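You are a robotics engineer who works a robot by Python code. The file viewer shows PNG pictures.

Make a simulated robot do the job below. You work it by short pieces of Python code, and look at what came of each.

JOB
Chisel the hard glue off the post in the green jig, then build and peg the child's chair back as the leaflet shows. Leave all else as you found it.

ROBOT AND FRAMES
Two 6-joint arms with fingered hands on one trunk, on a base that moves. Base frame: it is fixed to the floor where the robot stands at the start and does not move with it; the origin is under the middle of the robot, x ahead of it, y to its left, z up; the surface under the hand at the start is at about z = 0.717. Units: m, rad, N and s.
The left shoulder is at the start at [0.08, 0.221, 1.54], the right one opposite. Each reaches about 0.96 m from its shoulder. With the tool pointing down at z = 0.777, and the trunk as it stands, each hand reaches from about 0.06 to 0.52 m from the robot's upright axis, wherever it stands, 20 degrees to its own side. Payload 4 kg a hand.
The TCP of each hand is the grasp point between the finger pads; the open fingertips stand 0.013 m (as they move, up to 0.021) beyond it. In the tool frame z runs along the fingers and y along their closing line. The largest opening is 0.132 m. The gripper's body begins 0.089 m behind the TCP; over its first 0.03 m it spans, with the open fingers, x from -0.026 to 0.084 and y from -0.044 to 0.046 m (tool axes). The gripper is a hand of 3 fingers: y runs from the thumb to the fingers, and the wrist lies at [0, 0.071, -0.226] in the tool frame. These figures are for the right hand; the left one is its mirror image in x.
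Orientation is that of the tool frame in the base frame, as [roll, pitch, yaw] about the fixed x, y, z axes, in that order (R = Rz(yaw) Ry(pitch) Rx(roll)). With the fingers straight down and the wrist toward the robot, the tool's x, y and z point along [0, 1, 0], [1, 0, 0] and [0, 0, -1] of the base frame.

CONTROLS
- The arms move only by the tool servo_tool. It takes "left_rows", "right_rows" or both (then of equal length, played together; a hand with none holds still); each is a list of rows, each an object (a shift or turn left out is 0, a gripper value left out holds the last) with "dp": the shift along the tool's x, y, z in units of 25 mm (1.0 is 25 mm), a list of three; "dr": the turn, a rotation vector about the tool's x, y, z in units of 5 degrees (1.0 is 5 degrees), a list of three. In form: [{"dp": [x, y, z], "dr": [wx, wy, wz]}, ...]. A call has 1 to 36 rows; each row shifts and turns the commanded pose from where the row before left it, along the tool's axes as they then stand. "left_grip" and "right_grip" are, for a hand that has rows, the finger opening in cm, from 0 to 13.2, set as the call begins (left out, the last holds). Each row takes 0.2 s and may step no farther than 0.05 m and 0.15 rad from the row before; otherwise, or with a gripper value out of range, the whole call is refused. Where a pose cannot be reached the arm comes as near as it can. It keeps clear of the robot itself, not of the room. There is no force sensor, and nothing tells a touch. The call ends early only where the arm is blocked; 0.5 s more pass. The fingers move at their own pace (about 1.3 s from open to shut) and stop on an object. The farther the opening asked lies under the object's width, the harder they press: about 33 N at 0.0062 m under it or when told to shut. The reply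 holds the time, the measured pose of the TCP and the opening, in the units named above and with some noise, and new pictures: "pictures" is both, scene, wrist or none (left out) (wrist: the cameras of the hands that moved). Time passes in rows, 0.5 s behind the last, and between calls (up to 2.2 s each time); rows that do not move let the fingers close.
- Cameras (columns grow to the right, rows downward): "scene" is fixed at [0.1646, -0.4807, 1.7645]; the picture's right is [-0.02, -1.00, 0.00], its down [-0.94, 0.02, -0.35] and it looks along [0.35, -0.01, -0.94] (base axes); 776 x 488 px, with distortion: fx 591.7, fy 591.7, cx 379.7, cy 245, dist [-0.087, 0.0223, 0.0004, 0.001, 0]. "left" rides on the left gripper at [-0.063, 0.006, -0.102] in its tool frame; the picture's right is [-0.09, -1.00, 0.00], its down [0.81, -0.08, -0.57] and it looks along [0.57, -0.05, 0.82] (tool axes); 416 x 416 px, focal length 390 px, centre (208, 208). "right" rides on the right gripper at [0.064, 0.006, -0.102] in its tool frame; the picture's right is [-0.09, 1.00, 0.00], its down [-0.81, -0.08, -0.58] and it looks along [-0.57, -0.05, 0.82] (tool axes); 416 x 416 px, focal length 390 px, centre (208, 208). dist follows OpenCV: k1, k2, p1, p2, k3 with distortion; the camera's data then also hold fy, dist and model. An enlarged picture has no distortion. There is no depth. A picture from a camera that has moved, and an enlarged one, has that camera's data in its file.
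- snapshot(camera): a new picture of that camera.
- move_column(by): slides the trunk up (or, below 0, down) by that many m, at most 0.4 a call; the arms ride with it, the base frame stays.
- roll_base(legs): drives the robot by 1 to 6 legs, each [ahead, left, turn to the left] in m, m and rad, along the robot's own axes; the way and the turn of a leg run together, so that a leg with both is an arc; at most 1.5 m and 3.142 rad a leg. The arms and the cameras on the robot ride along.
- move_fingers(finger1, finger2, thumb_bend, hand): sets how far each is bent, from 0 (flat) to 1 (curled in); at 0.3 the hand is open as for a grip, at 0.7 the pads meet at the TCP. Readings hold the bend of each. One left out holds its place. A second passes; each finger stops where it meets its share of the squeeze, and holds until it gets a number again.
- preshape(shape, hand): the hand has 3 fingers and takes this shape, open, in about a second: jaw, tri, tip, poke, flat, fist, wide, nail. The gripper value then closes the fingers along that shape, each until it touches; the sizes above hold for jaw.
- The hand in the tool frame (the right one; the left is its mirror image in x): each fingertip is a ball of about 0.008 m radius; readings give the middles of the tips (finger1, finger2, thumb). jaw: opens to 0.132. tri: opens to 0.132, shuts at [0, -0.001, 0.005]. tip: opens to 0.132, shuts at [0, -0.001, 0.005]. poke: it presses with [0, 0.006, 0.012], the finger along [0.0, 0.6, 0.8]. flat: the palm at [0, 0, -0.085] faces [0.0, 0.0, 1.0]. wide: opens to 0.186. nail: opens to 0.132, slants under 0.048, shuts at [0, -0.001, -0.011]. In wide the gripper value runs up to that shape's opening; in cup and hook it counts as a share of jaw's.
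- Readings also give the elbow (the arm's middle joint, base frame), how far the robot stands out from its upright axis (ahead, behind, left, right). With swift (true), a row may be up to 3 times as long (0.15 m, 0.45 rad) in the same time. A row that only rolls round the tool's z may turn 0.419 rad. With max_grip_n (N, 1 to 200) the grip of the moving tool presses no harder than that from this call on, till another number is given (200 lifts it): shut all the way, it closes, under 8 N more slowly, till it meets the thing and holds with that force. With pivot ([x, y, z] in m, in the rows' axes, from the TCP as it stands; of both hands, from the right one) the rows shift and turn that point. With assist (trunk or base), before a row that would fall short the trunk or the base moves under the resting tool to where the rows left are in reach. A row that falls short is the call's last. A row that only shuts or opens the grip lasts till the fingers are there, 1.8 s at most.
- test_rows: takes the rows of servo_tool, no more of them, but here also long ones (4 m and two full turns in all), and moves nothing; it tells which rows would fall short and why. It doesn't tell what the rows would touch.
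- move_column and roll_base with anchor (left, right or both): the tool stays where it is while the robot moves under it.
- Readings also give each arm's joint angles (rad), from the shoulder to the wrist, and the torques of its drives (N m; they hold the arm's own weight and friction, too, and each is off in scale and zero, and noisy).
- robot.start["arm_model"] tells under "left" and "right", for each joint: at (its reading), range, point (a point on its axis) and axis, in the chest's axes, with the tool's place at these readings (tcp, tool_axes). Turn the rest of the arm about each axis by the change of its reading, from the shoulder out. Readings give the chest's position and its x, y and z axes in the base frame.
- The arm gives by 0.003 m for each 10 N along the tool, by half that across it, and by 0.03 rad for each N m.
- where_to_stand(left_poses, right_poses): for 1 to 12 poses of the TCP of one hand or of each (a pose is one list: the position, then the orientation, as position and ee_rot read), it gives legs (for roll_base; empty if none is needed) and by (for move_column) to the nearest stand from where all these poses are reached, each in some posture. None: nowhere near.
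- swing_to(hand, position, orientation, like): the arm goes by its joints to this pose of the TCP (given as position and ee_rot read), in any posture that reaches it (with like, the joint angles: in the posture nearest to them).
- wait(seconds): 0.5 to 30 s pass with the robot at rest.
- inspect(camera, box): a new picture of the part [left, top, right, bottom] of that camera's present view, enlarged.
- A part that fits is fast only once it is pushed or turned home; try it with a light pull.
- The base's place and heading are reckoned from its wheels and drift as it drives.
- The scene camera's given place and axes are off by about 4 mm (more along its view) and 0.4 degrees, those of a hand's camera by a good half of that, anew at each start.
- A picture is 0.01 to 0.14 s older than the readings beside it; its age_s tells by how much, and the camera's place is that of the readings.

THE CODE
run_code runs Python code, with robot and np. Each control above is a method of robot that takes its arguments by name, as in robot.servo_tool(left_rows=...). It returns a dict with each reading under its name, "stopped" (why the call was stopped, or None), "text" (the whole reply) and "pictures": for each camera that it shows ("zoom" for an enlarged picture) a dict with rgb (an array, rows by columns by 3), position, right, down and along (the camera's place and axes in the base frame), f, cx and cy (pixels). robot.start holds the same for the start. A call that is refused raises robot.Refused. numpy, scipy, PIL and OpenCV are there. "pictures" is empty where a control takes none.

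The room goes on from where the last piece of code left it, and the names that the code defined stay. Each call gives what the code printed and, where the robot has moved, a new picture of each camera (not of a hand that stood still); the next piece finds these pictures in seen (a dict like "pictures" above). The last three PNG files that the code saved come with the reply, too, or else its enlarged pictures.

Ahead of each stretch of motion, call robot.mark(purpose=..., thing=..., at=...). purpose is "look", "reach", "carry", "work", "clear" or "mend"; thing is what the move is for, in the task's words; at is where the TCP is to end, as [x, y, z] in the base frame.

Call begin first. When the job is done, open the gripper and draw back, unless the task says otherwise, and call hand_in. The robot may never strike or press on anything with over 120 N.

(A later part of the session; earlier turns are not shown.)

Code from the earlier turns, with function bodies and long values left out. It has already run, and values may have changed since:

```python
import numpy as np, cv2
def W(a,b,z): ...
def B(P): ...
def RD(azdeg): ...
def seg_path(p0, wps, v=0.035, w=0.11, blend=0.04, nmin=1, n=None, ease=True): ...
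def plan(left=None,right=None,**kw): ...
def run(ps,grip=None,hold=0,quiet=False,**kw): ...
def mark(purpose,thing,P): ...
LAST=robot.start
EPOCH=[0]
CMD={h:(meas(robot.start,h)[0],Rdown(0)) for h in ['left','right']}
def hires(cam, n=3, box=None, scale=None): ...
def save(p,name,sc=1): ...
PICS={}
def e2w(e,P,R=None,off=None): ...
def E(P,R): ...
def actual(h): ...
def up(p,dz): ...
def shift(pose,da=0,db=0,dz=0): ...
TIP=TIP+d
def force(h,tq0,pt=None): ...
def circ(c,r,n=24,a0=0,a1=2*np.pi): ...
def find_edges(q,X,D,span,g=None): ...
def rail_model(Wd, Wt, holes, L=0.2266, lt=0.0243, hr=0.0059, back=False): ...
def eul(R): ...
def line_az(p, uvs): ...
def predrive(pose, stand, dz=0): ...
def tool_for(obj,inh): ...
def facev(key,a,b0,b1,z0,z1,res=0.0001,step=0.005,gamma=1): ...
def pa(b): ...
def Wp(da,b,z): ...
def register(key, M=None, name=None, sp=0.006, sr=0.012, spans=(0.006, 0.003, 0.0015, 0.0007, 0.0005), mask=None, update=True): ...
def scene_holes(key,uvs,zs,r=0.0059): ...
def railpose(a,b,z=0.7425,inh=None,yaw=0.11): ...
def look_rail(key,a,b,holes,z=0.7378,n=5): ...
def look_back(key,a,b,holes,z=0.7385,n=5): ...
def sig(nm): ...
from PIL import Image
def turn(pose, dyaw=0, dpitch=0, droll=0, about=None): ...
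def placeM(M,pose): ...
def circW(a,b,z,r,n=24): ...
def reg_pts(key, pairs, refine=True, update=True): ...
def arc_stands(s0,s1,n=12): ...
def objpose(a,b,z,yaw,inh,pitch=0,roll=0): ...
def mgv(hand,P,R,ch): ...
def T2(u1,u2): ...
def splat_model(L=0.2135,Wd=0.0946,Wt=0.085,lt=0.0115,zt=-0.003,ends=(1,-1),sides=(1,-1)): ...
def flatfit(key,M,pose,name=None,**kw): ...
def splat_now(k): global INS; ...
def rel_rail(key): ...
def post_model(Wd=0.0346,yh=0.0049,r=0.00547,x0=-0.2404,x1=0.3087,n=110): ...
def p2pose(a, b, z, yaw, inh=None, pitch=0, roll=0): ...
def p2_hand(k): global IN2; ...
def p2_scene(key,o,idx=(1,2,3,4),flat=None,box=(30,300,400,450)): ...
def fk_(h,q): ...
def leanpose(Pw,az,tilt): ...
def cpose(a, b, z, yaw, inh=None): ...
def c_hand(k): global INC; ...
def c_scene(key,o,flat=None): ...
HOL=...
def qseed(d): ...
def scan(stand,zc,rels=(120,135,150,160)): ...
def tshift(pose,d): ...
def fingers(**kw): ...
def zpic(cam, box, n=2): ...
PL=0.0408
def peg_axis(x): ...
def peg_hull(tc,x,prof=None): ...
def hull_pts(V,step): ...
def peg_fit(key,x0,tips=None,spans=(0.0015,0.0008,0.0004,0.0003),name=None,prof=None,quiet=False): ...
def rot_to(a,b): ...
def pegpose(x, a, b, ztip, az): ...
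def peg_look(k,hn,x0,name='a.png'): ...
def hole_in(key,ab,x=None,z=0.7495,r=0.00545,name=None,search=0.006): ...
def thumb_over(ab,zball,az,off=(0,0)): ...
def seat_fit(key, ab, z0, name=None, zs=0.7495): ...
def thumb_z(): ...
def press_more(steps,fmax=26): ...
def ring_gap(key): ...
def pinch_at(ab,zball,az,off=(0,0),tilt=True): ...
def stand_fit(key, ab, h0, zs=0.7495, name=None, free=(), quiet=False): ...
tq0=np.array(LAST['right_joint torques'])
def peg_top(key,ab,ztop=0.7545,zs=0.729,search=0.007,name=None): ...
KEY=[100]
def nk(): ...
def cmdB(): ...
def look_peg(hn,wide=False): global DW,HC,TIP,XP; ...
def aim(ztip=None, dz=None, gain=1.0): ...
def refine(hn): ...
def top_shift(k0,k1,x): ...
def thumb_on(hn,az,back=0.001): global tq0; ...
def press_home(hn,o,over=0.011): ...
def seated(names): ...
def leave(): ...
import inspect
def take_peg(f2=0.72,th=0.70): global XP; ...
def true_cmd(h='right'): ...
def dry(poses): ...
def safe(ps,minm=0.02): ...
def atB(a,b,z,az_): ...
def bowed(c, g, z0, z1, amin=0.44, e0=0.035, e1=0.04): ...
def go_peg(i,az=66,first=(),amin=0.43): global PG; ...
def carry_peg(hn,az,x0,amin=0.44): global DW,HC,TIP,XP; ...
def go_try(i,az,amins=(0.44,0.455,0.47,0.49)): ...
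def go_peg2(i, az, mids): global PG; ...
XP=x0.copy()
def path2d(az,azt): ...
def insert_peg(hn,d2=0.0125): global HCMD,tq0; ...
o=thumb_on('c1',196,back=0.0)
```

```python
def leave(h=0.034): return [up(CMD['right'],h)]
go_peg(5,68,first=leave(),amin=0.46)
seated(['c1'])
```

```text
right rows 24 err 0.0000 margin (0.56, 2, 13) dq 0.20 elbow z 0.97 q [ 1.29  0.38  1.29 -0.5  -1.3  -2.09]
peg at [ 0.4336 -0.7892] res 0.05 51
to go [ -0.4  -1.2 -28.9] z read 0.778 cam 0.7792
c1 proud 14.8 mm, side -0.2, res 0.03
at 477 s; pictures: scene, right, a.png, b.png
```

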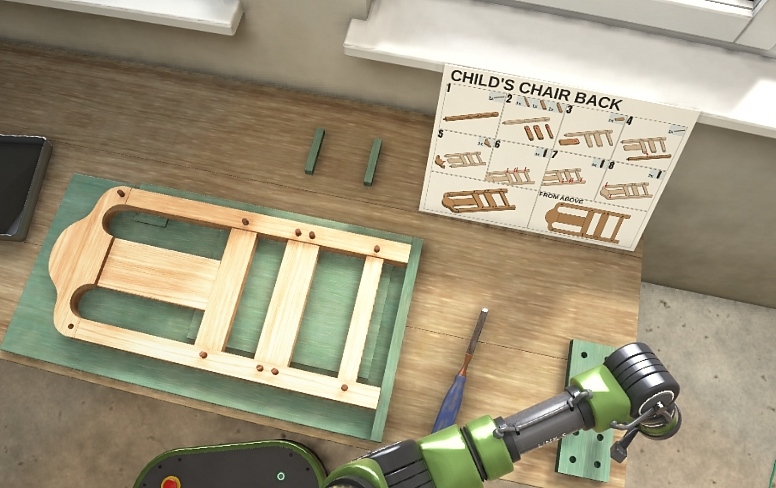

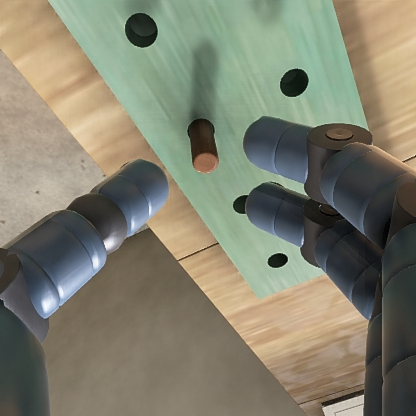

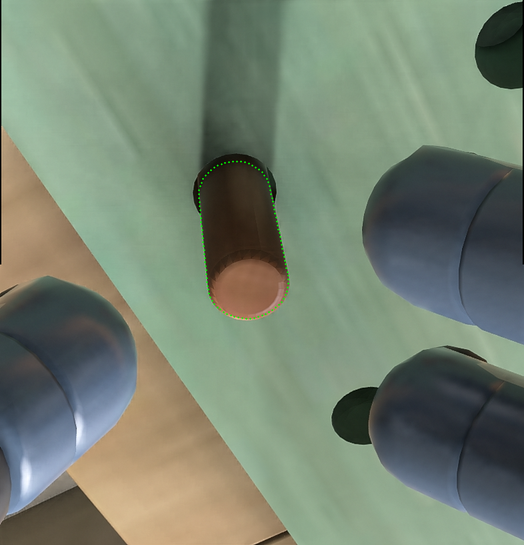

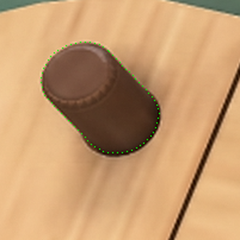

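```python
PG['d'][2]+=0.0005
take_peg()
```

```text
right rows 4 err 0.0000 margin (0.57, 0, 2) dq 0.04 elbow z 1.01 q [ 1.29  0.37  1.21 -0.51 -1.22 -2.05]
peg at [ 0.4334 -0.789 ] res 0.04 56
peg - pinch (tool) [-0.4  1.4 -2.1] z read 0.7469 cam 0.7481
tips [[0.0123, 0.0195, 0.0047], [-0.0123, 0.0096, 0.0052], [-0.0005, -0.0093, 0.0048]] bend [0.63, 0.69, 0.7] stopped None t 479.7
nominal [-6.6  4.2 -5.8] [ 2.9 -4.4]
at 480 s; pictures: scene, right, a.png
```

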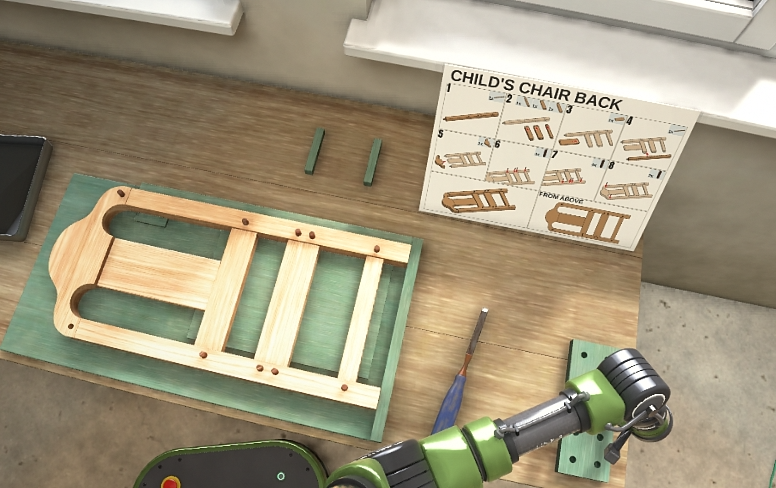

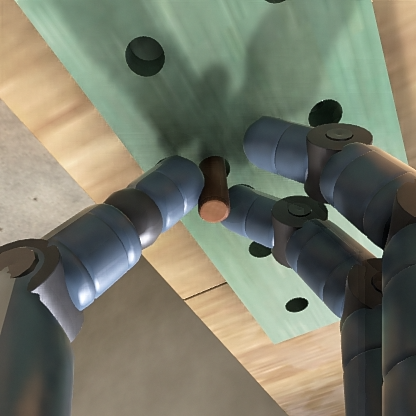

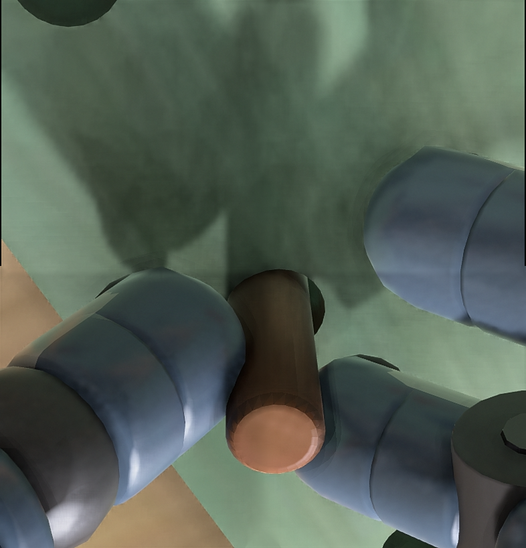

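```python
OFFH=np.array([-0.0005,0.0015,0.0])
x0=np.array([-0.0057,0.0035,-0.0062,np.tan(np.radians(3.5)),np.tan(np.radians(-4.5))])
carry_peg('c2',195,x0,amin=0.46)
```

```text
right rows 28 err 0.0000 margin (0.39, 2, 15) dq 0.14 elbow z 0.97 q [-0.85  0.25  1.52 -0.46 -1.35 -2.2 ]
peg top [-6.1  3.4 -6.1] tip [-1.3  0.  34.3] tilt [ 6.8 -4.8] med 0.06 p90 0.14 mm 138
hole [0.3684 0.1563 0.7495] n 27 res 0.04
lean [ 1.1 -3.2] offset mm [-3.8  4.9 -9.2] z read 0.7938 cam 0.7927 [[-0.0115, 0.011, 0.005], [-0.0004, -0.0075, 0.0045]]
at 487 s; pictures: scene, right, a.png
```

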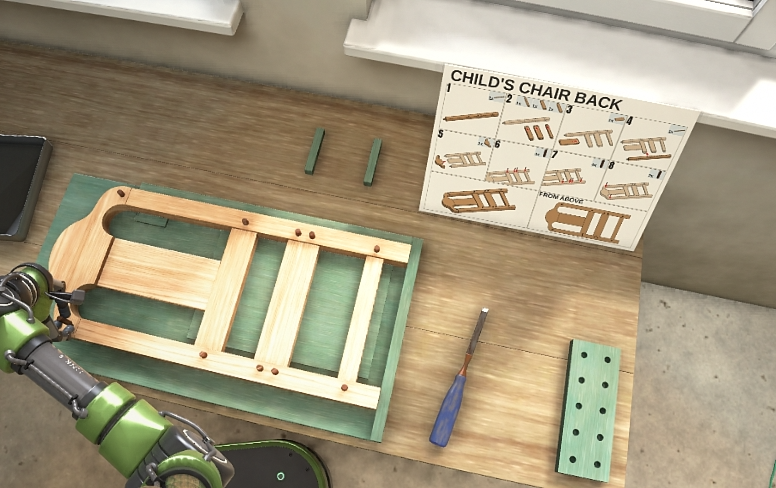

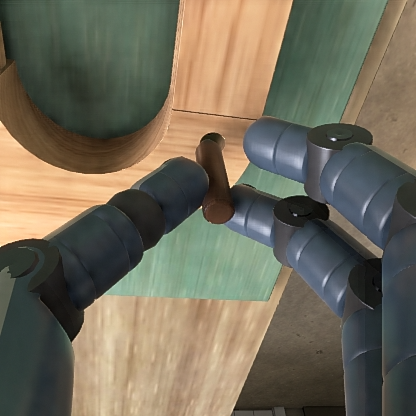

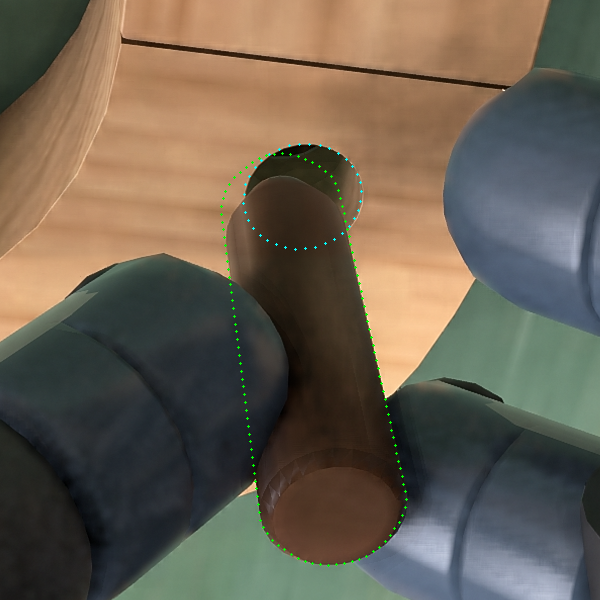

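```python
XP=np.array([-0.0061,0.0034,-0.0061,np.tan(np.radians(2.2)),np.tan(np.radians(-4.2))]); HC=np.array([0.3684,0.1563,0.7495])
look_peg('c2')
```

```text
peg top [-5.2  3.4 -6.9] tip [-3.3  0.1 33.7] tilt [ 2.6 -4.6] med 0.03 p90 0.15 mm 129
hole [0.3683 0.1563 0.7495] n 39 res 0.03
lean [-0.1  0.8] offset mm [-3.2  2.9 -9.9] z read 0.7938 cam 0.7927 [[-0.0115, 0.011, 0.005], [-0.0004, -0.0075, 0.0045]]
at 487 s; pictures: a.png
```

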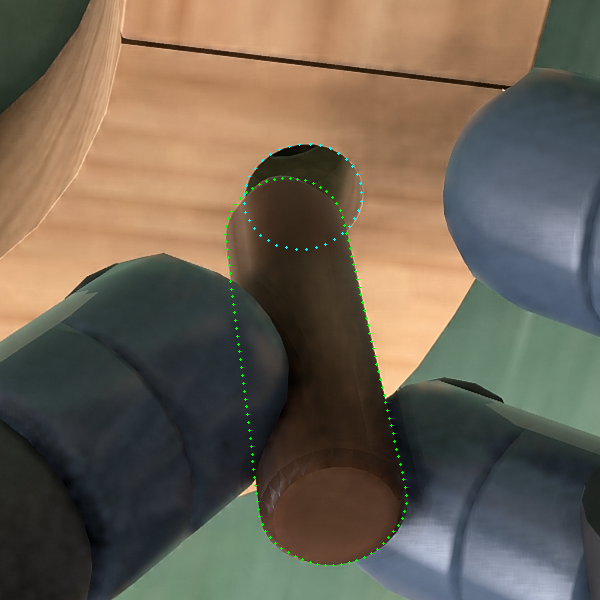

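```python
refine('c2')
```

```text
right rows 4 err 0.0000 margin (0.66, 4, 3) dq 0.02 elbow z 0.99 q [-0.86  0.26  1.5  -0.46 -1.35 -2.19]
peg top [-5.1  3.5 -7. ] tip [-3.4  0.2 33.6] tilt [ 2.4 -4.6] med 0.03 p90 0.12 mm 129
hole [0.3677 0.1584 0.7495] n 47 res 0.02
lean [-0.1  0.5] offset mm [ 2.  -0.9 -5.9] z read 0.7897 cam 0.7887 [[-0.0115, 0.011, 0.005], [-0.0004, -0.0075, 0.0045]]
at 488 s; pictures: scene, right, a.png
```

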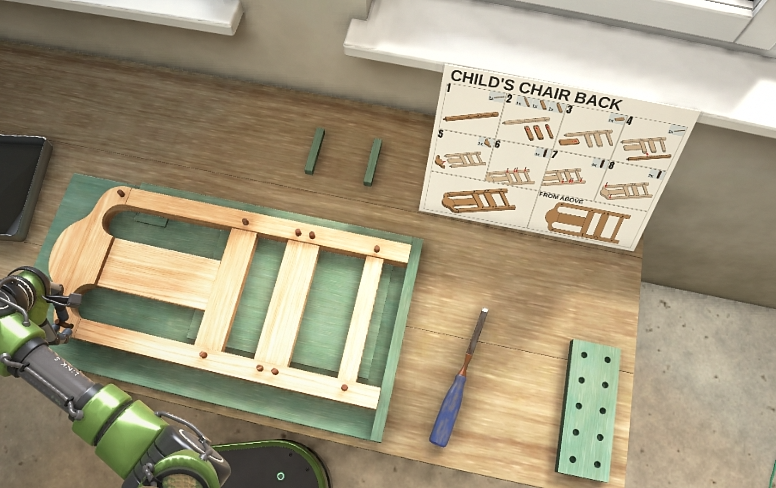

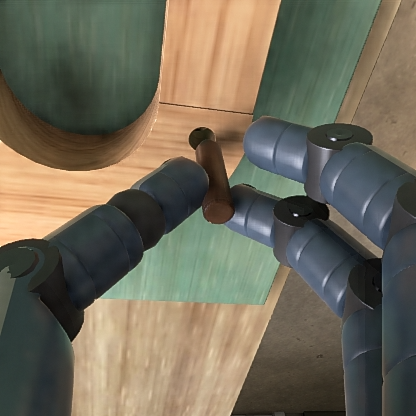

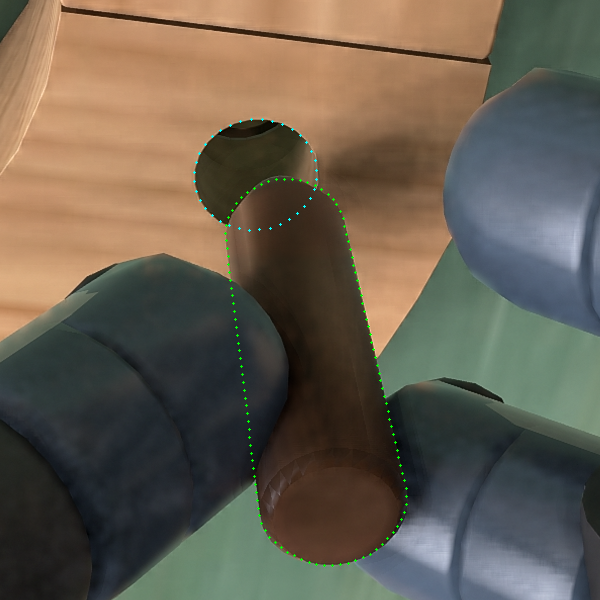

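```python
aim.__defaults__=(None,None,0.8)
insert_peg('c2',0.0115)
o=thumb_on('c2',195,back=0.0)
```

```text
right rows 5 err 0.0000 margin (0.66, 4, 0) dq 0.03 elbow z 0.99 q [-0.86  0.26  1.46 -0.47 -1.32 -2.18]
stage 1: F [-1.4 -0.7  0.5] peg moved in hand 0.1 mm (match 0.98)
stage 2: F [-0.7 -1.4  2.1] peg moved in hand 0.5 mm (match 0.94)
cmd - nominal [-1.6  3.6 -0.5]
right rows 8 err 0.0000 margin (0.63, 4, 6) dq 0.04 elbow z 0.99 q [-0.95  0.23  1.53 -0.59 -1.38 -2.13]
hole [0.3682 0.1567 0.7495] n 72 res 0.04
thumb - hole [-0.8  1.9 34. ]
at 492 s; pictures: scene, right, a.png
```

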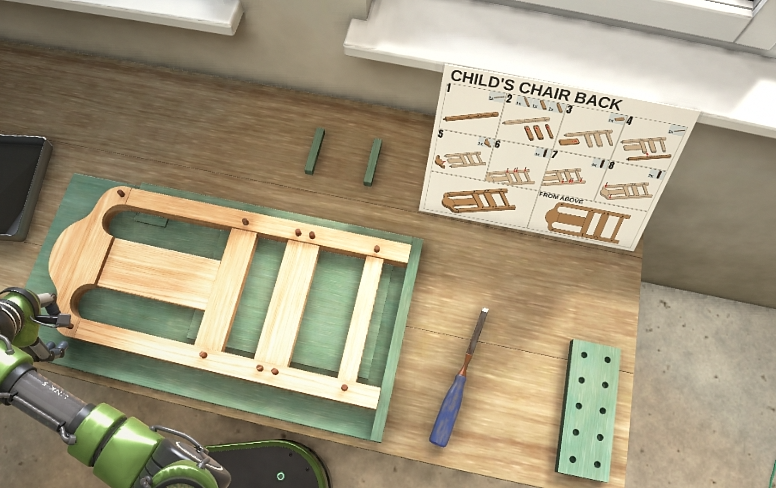

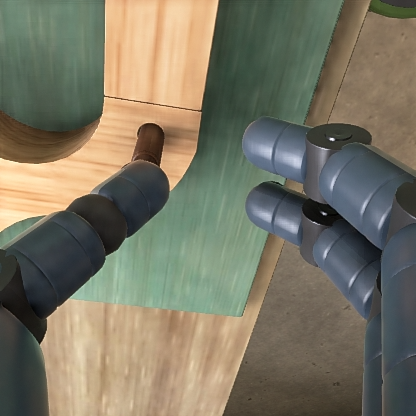

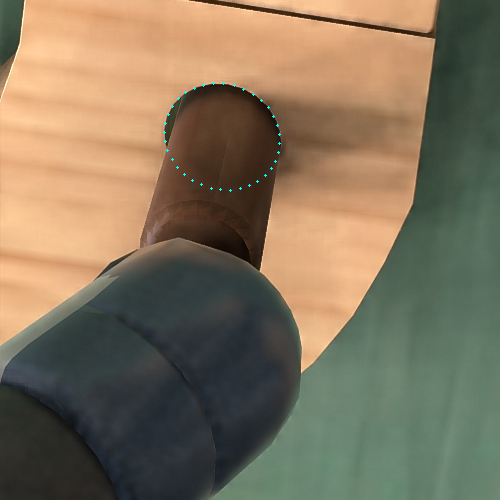

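```python
F,X=press_home('c2',o,over=0.013)
```

```text
right rows 7 err 0.0000 margin (0.64, 4, 0) dq 0.01 elbow z 0.99 q [-0.95  0.22  1.47 -0.59 -1.32 -2.09]
F [ 0.9 -1.4 24.7] thumb [0.3687 0.1561 0.7741] z read 0.775
at 494 s; pictures: scene, right, a.png
```

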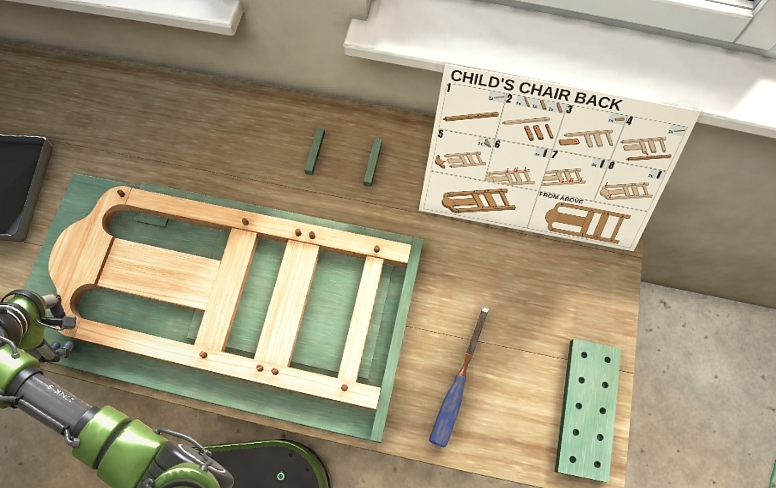

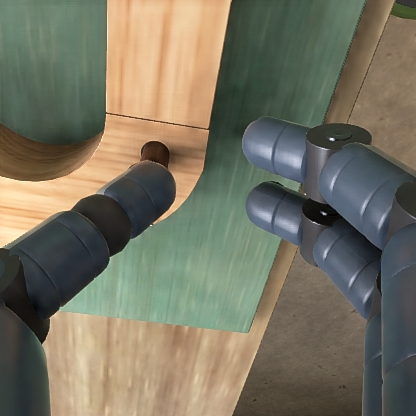

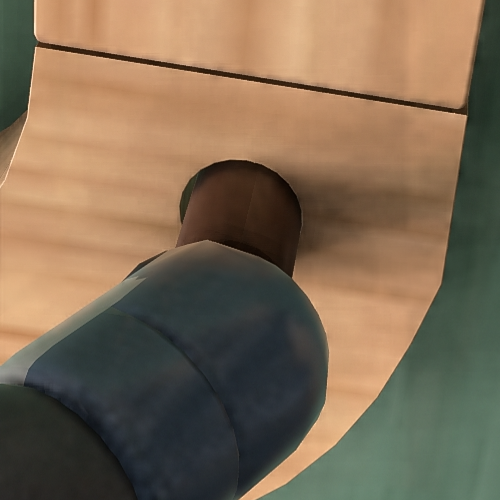

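```python
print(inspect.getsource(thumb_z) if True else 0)
print(np.array([thumb_z() for _ in range(4)]).round(4))
k='P%d'%KEY[0]; print(hole_in(k,(0.3682,0.1567),None,search=0.003))
```

```text
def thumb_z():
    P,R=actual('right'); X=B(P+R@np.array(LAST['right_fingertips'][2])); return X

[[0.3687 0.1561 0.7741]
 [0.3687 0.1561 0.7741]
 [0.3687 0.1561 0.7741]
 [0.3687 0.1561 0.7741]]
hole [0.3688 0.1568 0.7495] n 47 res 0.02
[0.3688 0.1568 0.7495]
at 494 s; pictures: none, as the robot has not moved
```

```python
c=CMD['right']; l1=up(c,0.034)
goal=E(W(0.235,0.045,0.89),RD(205))
path=seg_path(c,[l1,shift(l1,-0.03,-0.025,0.035),goal],v=0.035,w=0.11,blend=0.02)
print(len(path),dry(path)); print(np.array([B(e2w(EPOCH[0],*p)[0]) for p in path]).round(3))
safe({'right':path})
mark('clear','chair back',goal[0])
run({'right':path[:3]},quiet=True)
run({'right':path[3:]},grip={'right':9.0},quiet=True,max_grip_n=200)
print(LAST['text'])
seated(['1a','1b','1c','1d','c1','2a','2b','2c','2d','c2'])
```

```text
8 every row is in reach
[[0.347 0.149 0.778]
 [0.341 0.145 0.802]
 [0.323 0.13  0.824]
 [0.303 0.112 0.841]
 [0.282 0.091 0.856]
 [0.262 0.071 0.871]
 [0.244 0.054 0.883]
 [0.235 0.045 0.89 ]]
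right rows 8 err 0.0000 margin (0.31, 4, 7) dq 0.12 elbow z 0.97 q [-1.15 -0.06  2.18 -0.59 -1.7  -2.3 ]
t: 497.0
left_position: [0.2021, 0.3081, 0.8284]
left_ee_rot: [3.137, 0.002, -1.849]
left_width: 0.1118
left_shape: jaw
left_bend: [0.37, 0.37, 0.36]
left_fingertips: [[-0.0123, 0.0631, 0.0054], [0.0119, 0.0631, 0.0047], [-0.0004, -0.0646, 0.0048]]
left_joint angles: [1.002, -0.353, 0.0, 2.258, 0.681, -1.698, 1.941]
left_joint torques: [0.52, 0.91, -0.08, 10.49, 0.75, 0.88, -0.24]
left_elbow: [-0.0232, 0.0278, 0.9802]
right_position: [0.232, 0.0, 0.8913]
right_ee_rot: [3.14, 0.004, -1.375]
right_width: 0.0906
right_shape: tri
right_bend: [0.43, 0.43, 0.42]
right_fingertips: [[0.0119, 0.051, 0.0063], [-0.0109, 0.0533, 0.0052], [-0.0002, -0.0546, 0.004]]
right_joint angles: [-1.168, -0.049, 0.0, 2.182, -0.597, -1.71, -2.302]
right_joint torques: [0.65, 8.43, 0.36, 7.97, -0.34, 0.21, 0.01]
right_elbow: [0.0684, -0.3084, 0.968]
right joints allow a turn about the tool's z of: [0.524, -0.698]
trunk travel left (down, up): [-0.596, 0.244]
robot x, y, heading: [-0.0368, -0.1189, 0.088]
stands out: [0.357, 0.29, 0.49, 0.314]
chest position: [-0.0386, -0.1141, 1.3439]
chest axes: [[0.9964, 0.0844, -0.0008], [-0.0844, 0.9964, -0.0007], [0.0008, 0.0008, 1.0]]
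1a proud 13.0 mm, side 0.4, res 0.01
1b proud 14.5 mm, side -0.4, res 0.02
1c proud 14.7 mm, side -0.4, res 0.02
1d proud 12.9 mm, side -0.4, res 0.03
c1 proud 14.9 mm, side -0.1, res 0.06
2a proud 14.4 mm, side -0.2, res 0.04
2b proud 13.5 mm, side -0.2, res 0.03
2c proud 14.7 mm, side -0.2, res 0.05
2d proud 10.9 mm, side -0.4, res 0.04
c2 proud 14.0 mm, side -0.7, res 0.04
at 497 s; pictures: scene, right, b.png
```

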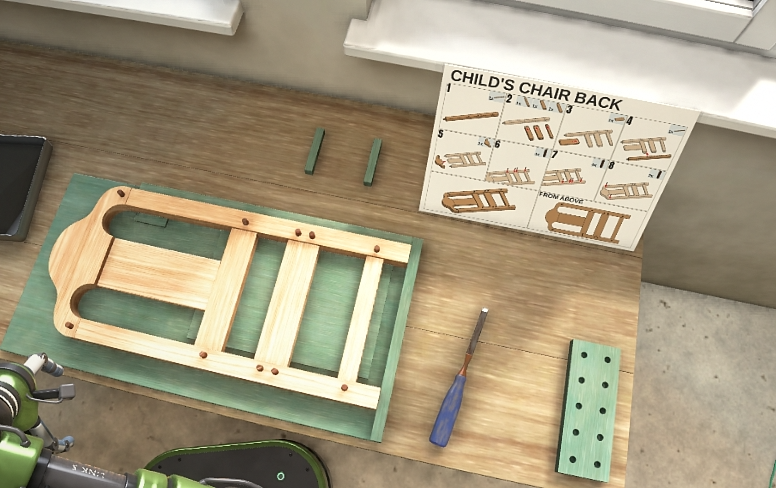

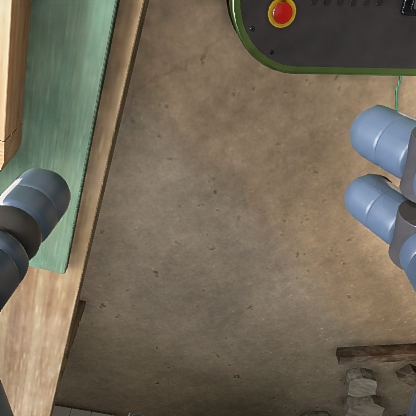

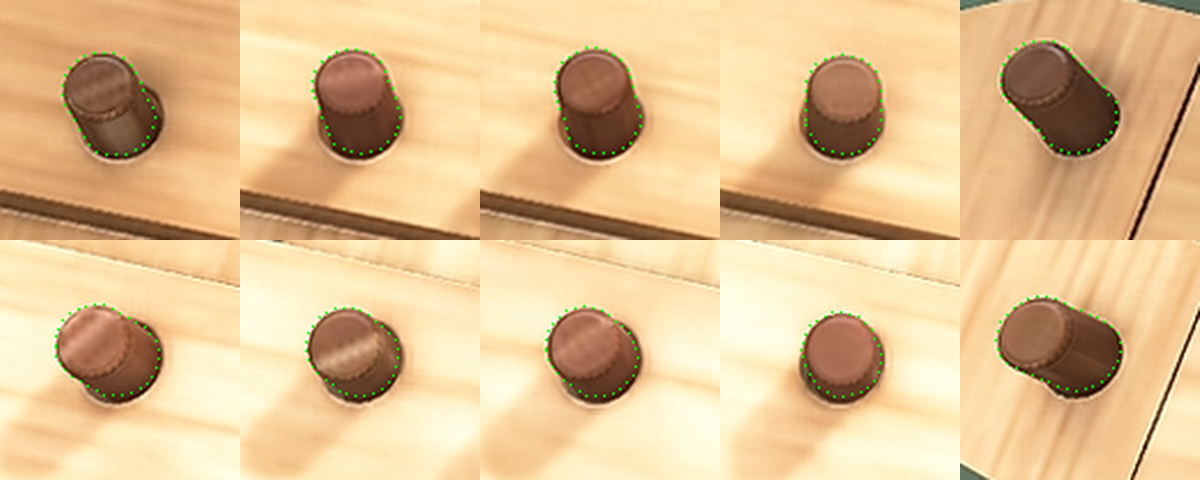

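```python
p=hires('scene',3,box=(0,160,440,450)); save(p,'a.png')
p=hires('scene',5,box=(415,55,705,255)); save(p,'b.png')
s0=robot.start['pictures']['scene']['rgb']; s1=robot.snapshot(camera='scene')['pictures']['scene']['rgb']
Image.fromarray(np.vstack([s0,s1])).save('c.png')
```

```text
at 497 s; pictures: a.png, b.png, c.png
```

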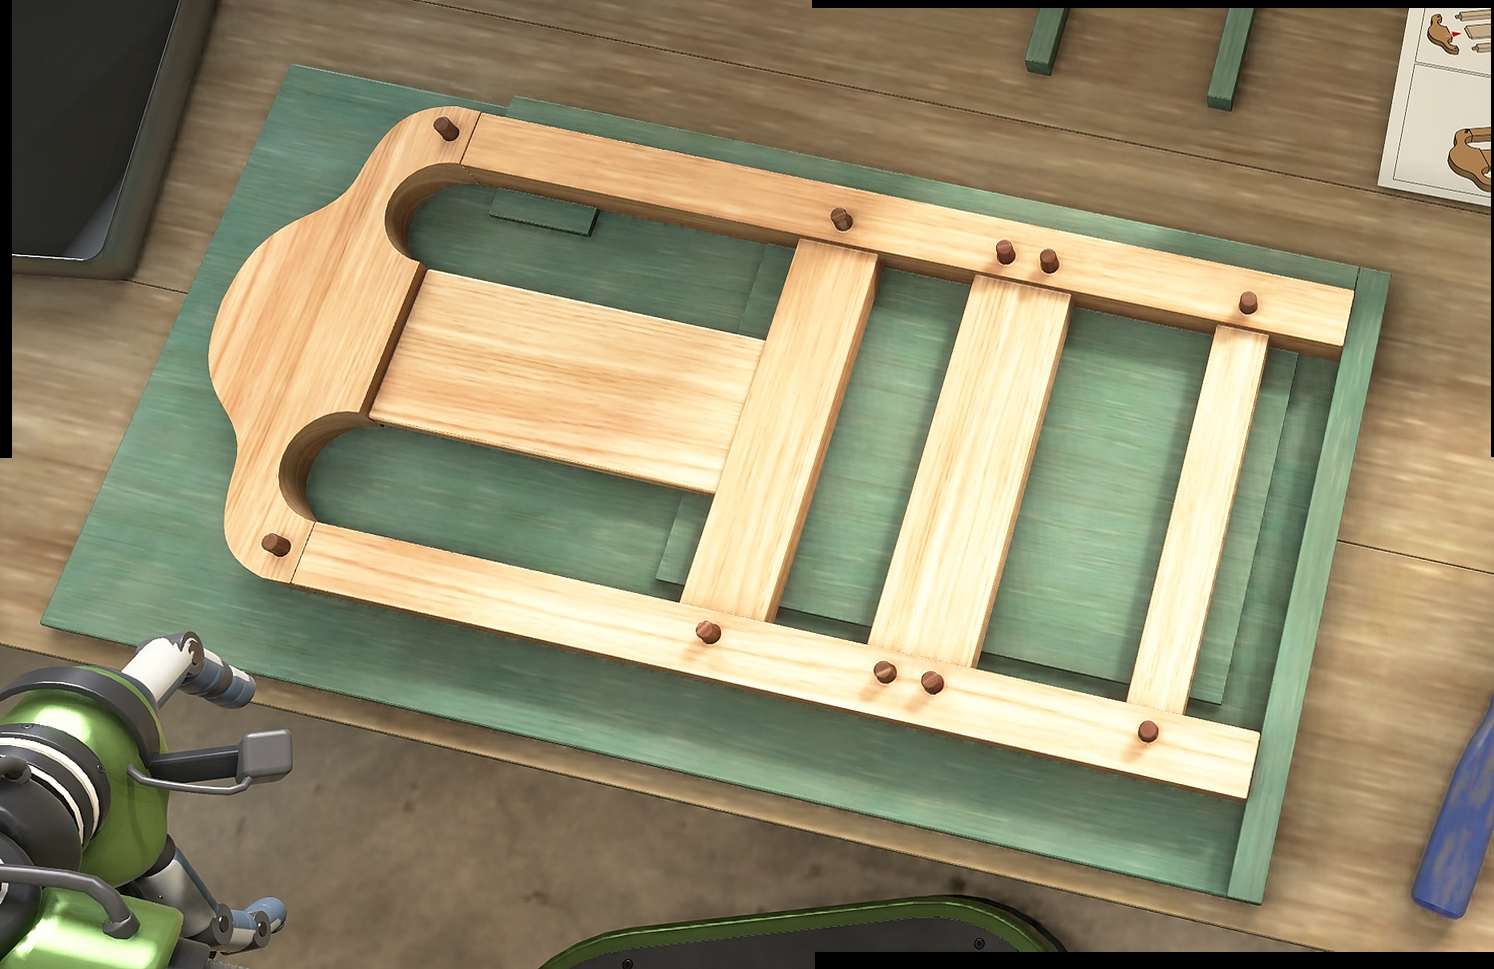

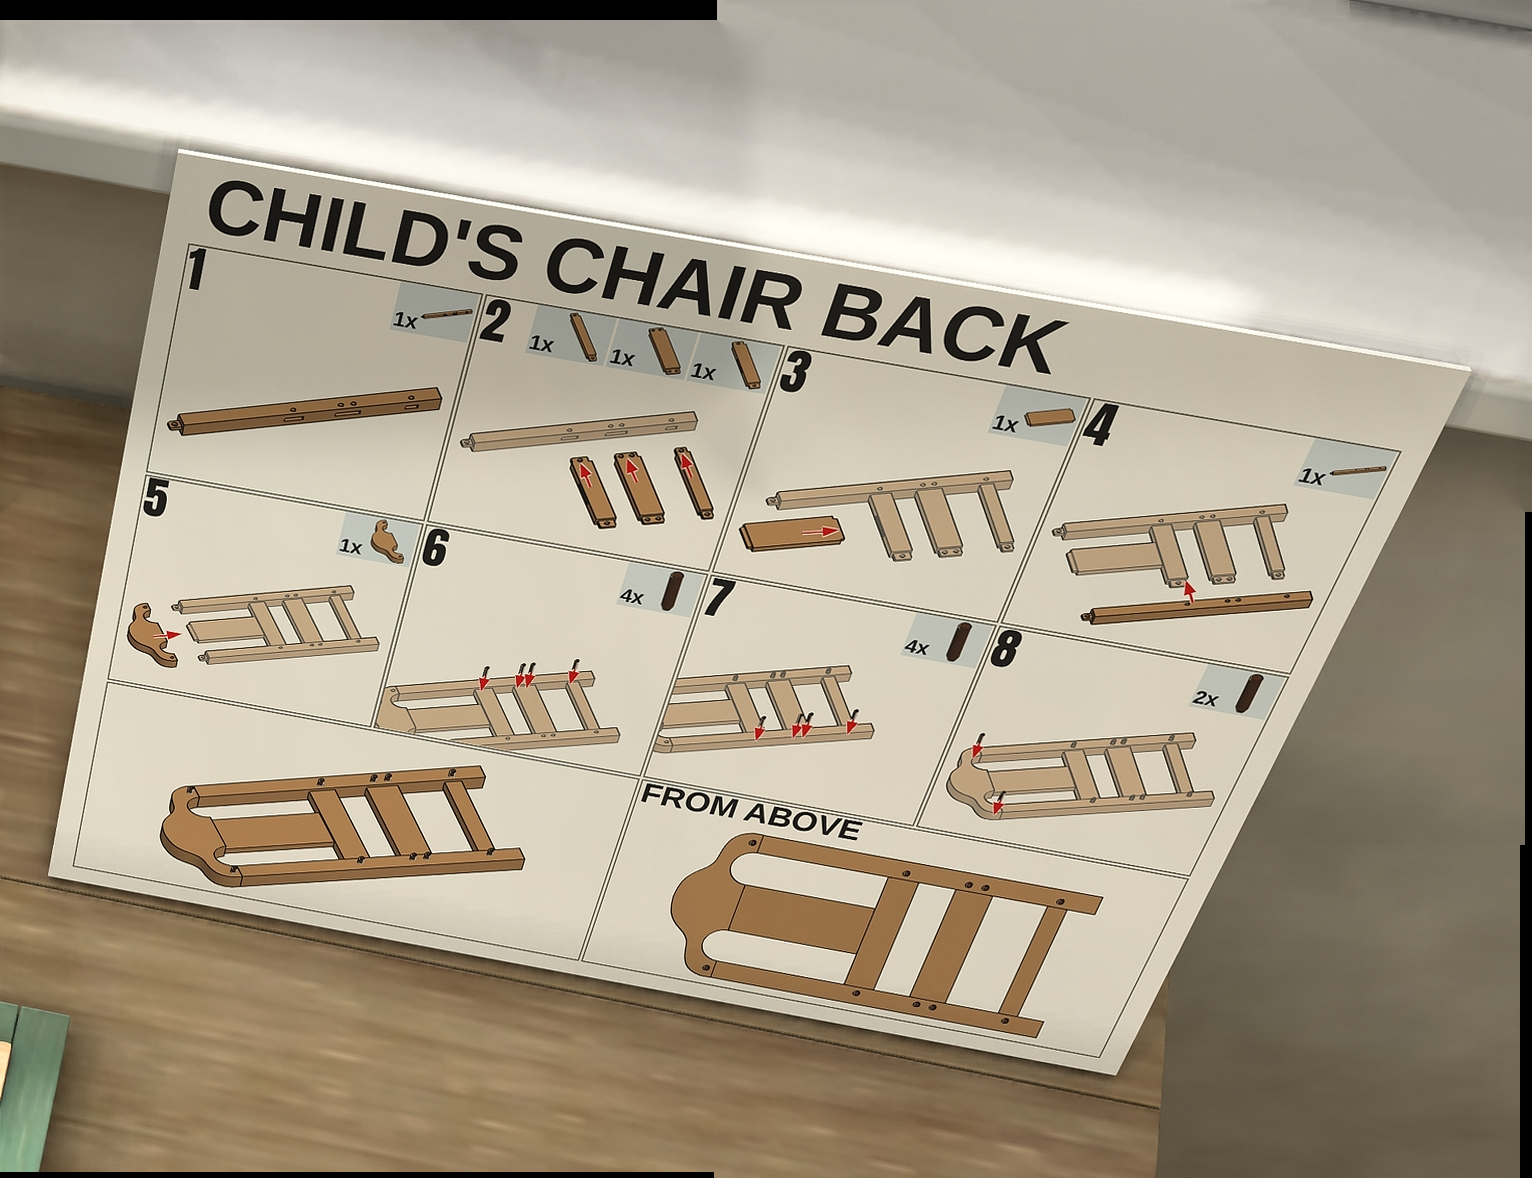

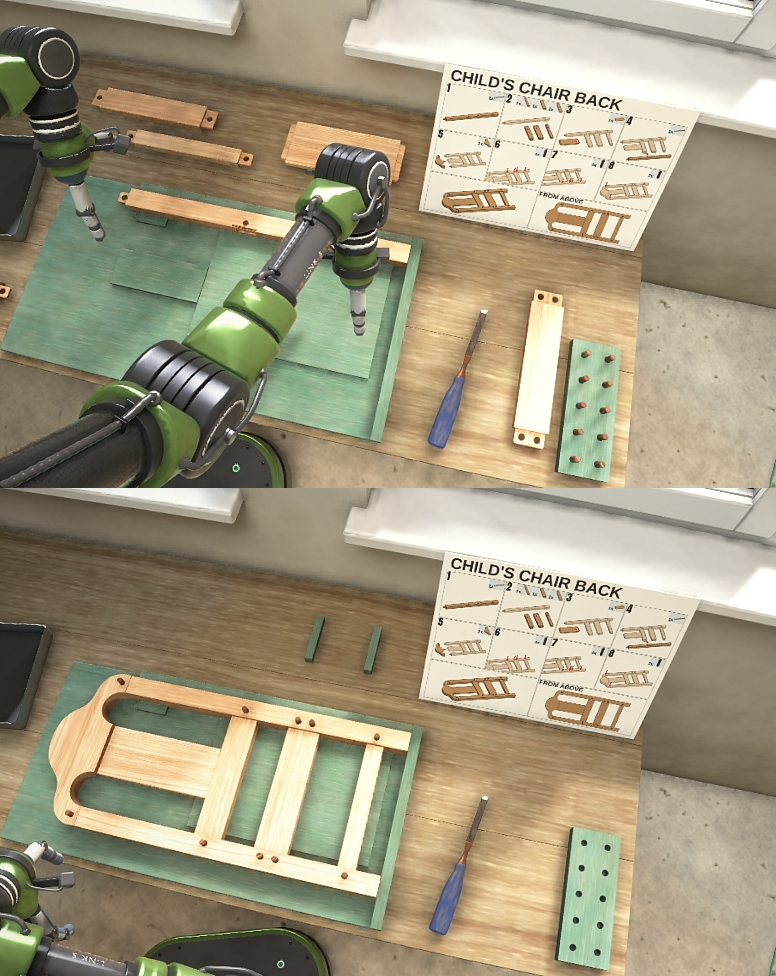

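Request:
hand_in()

```text
Handed in.
```

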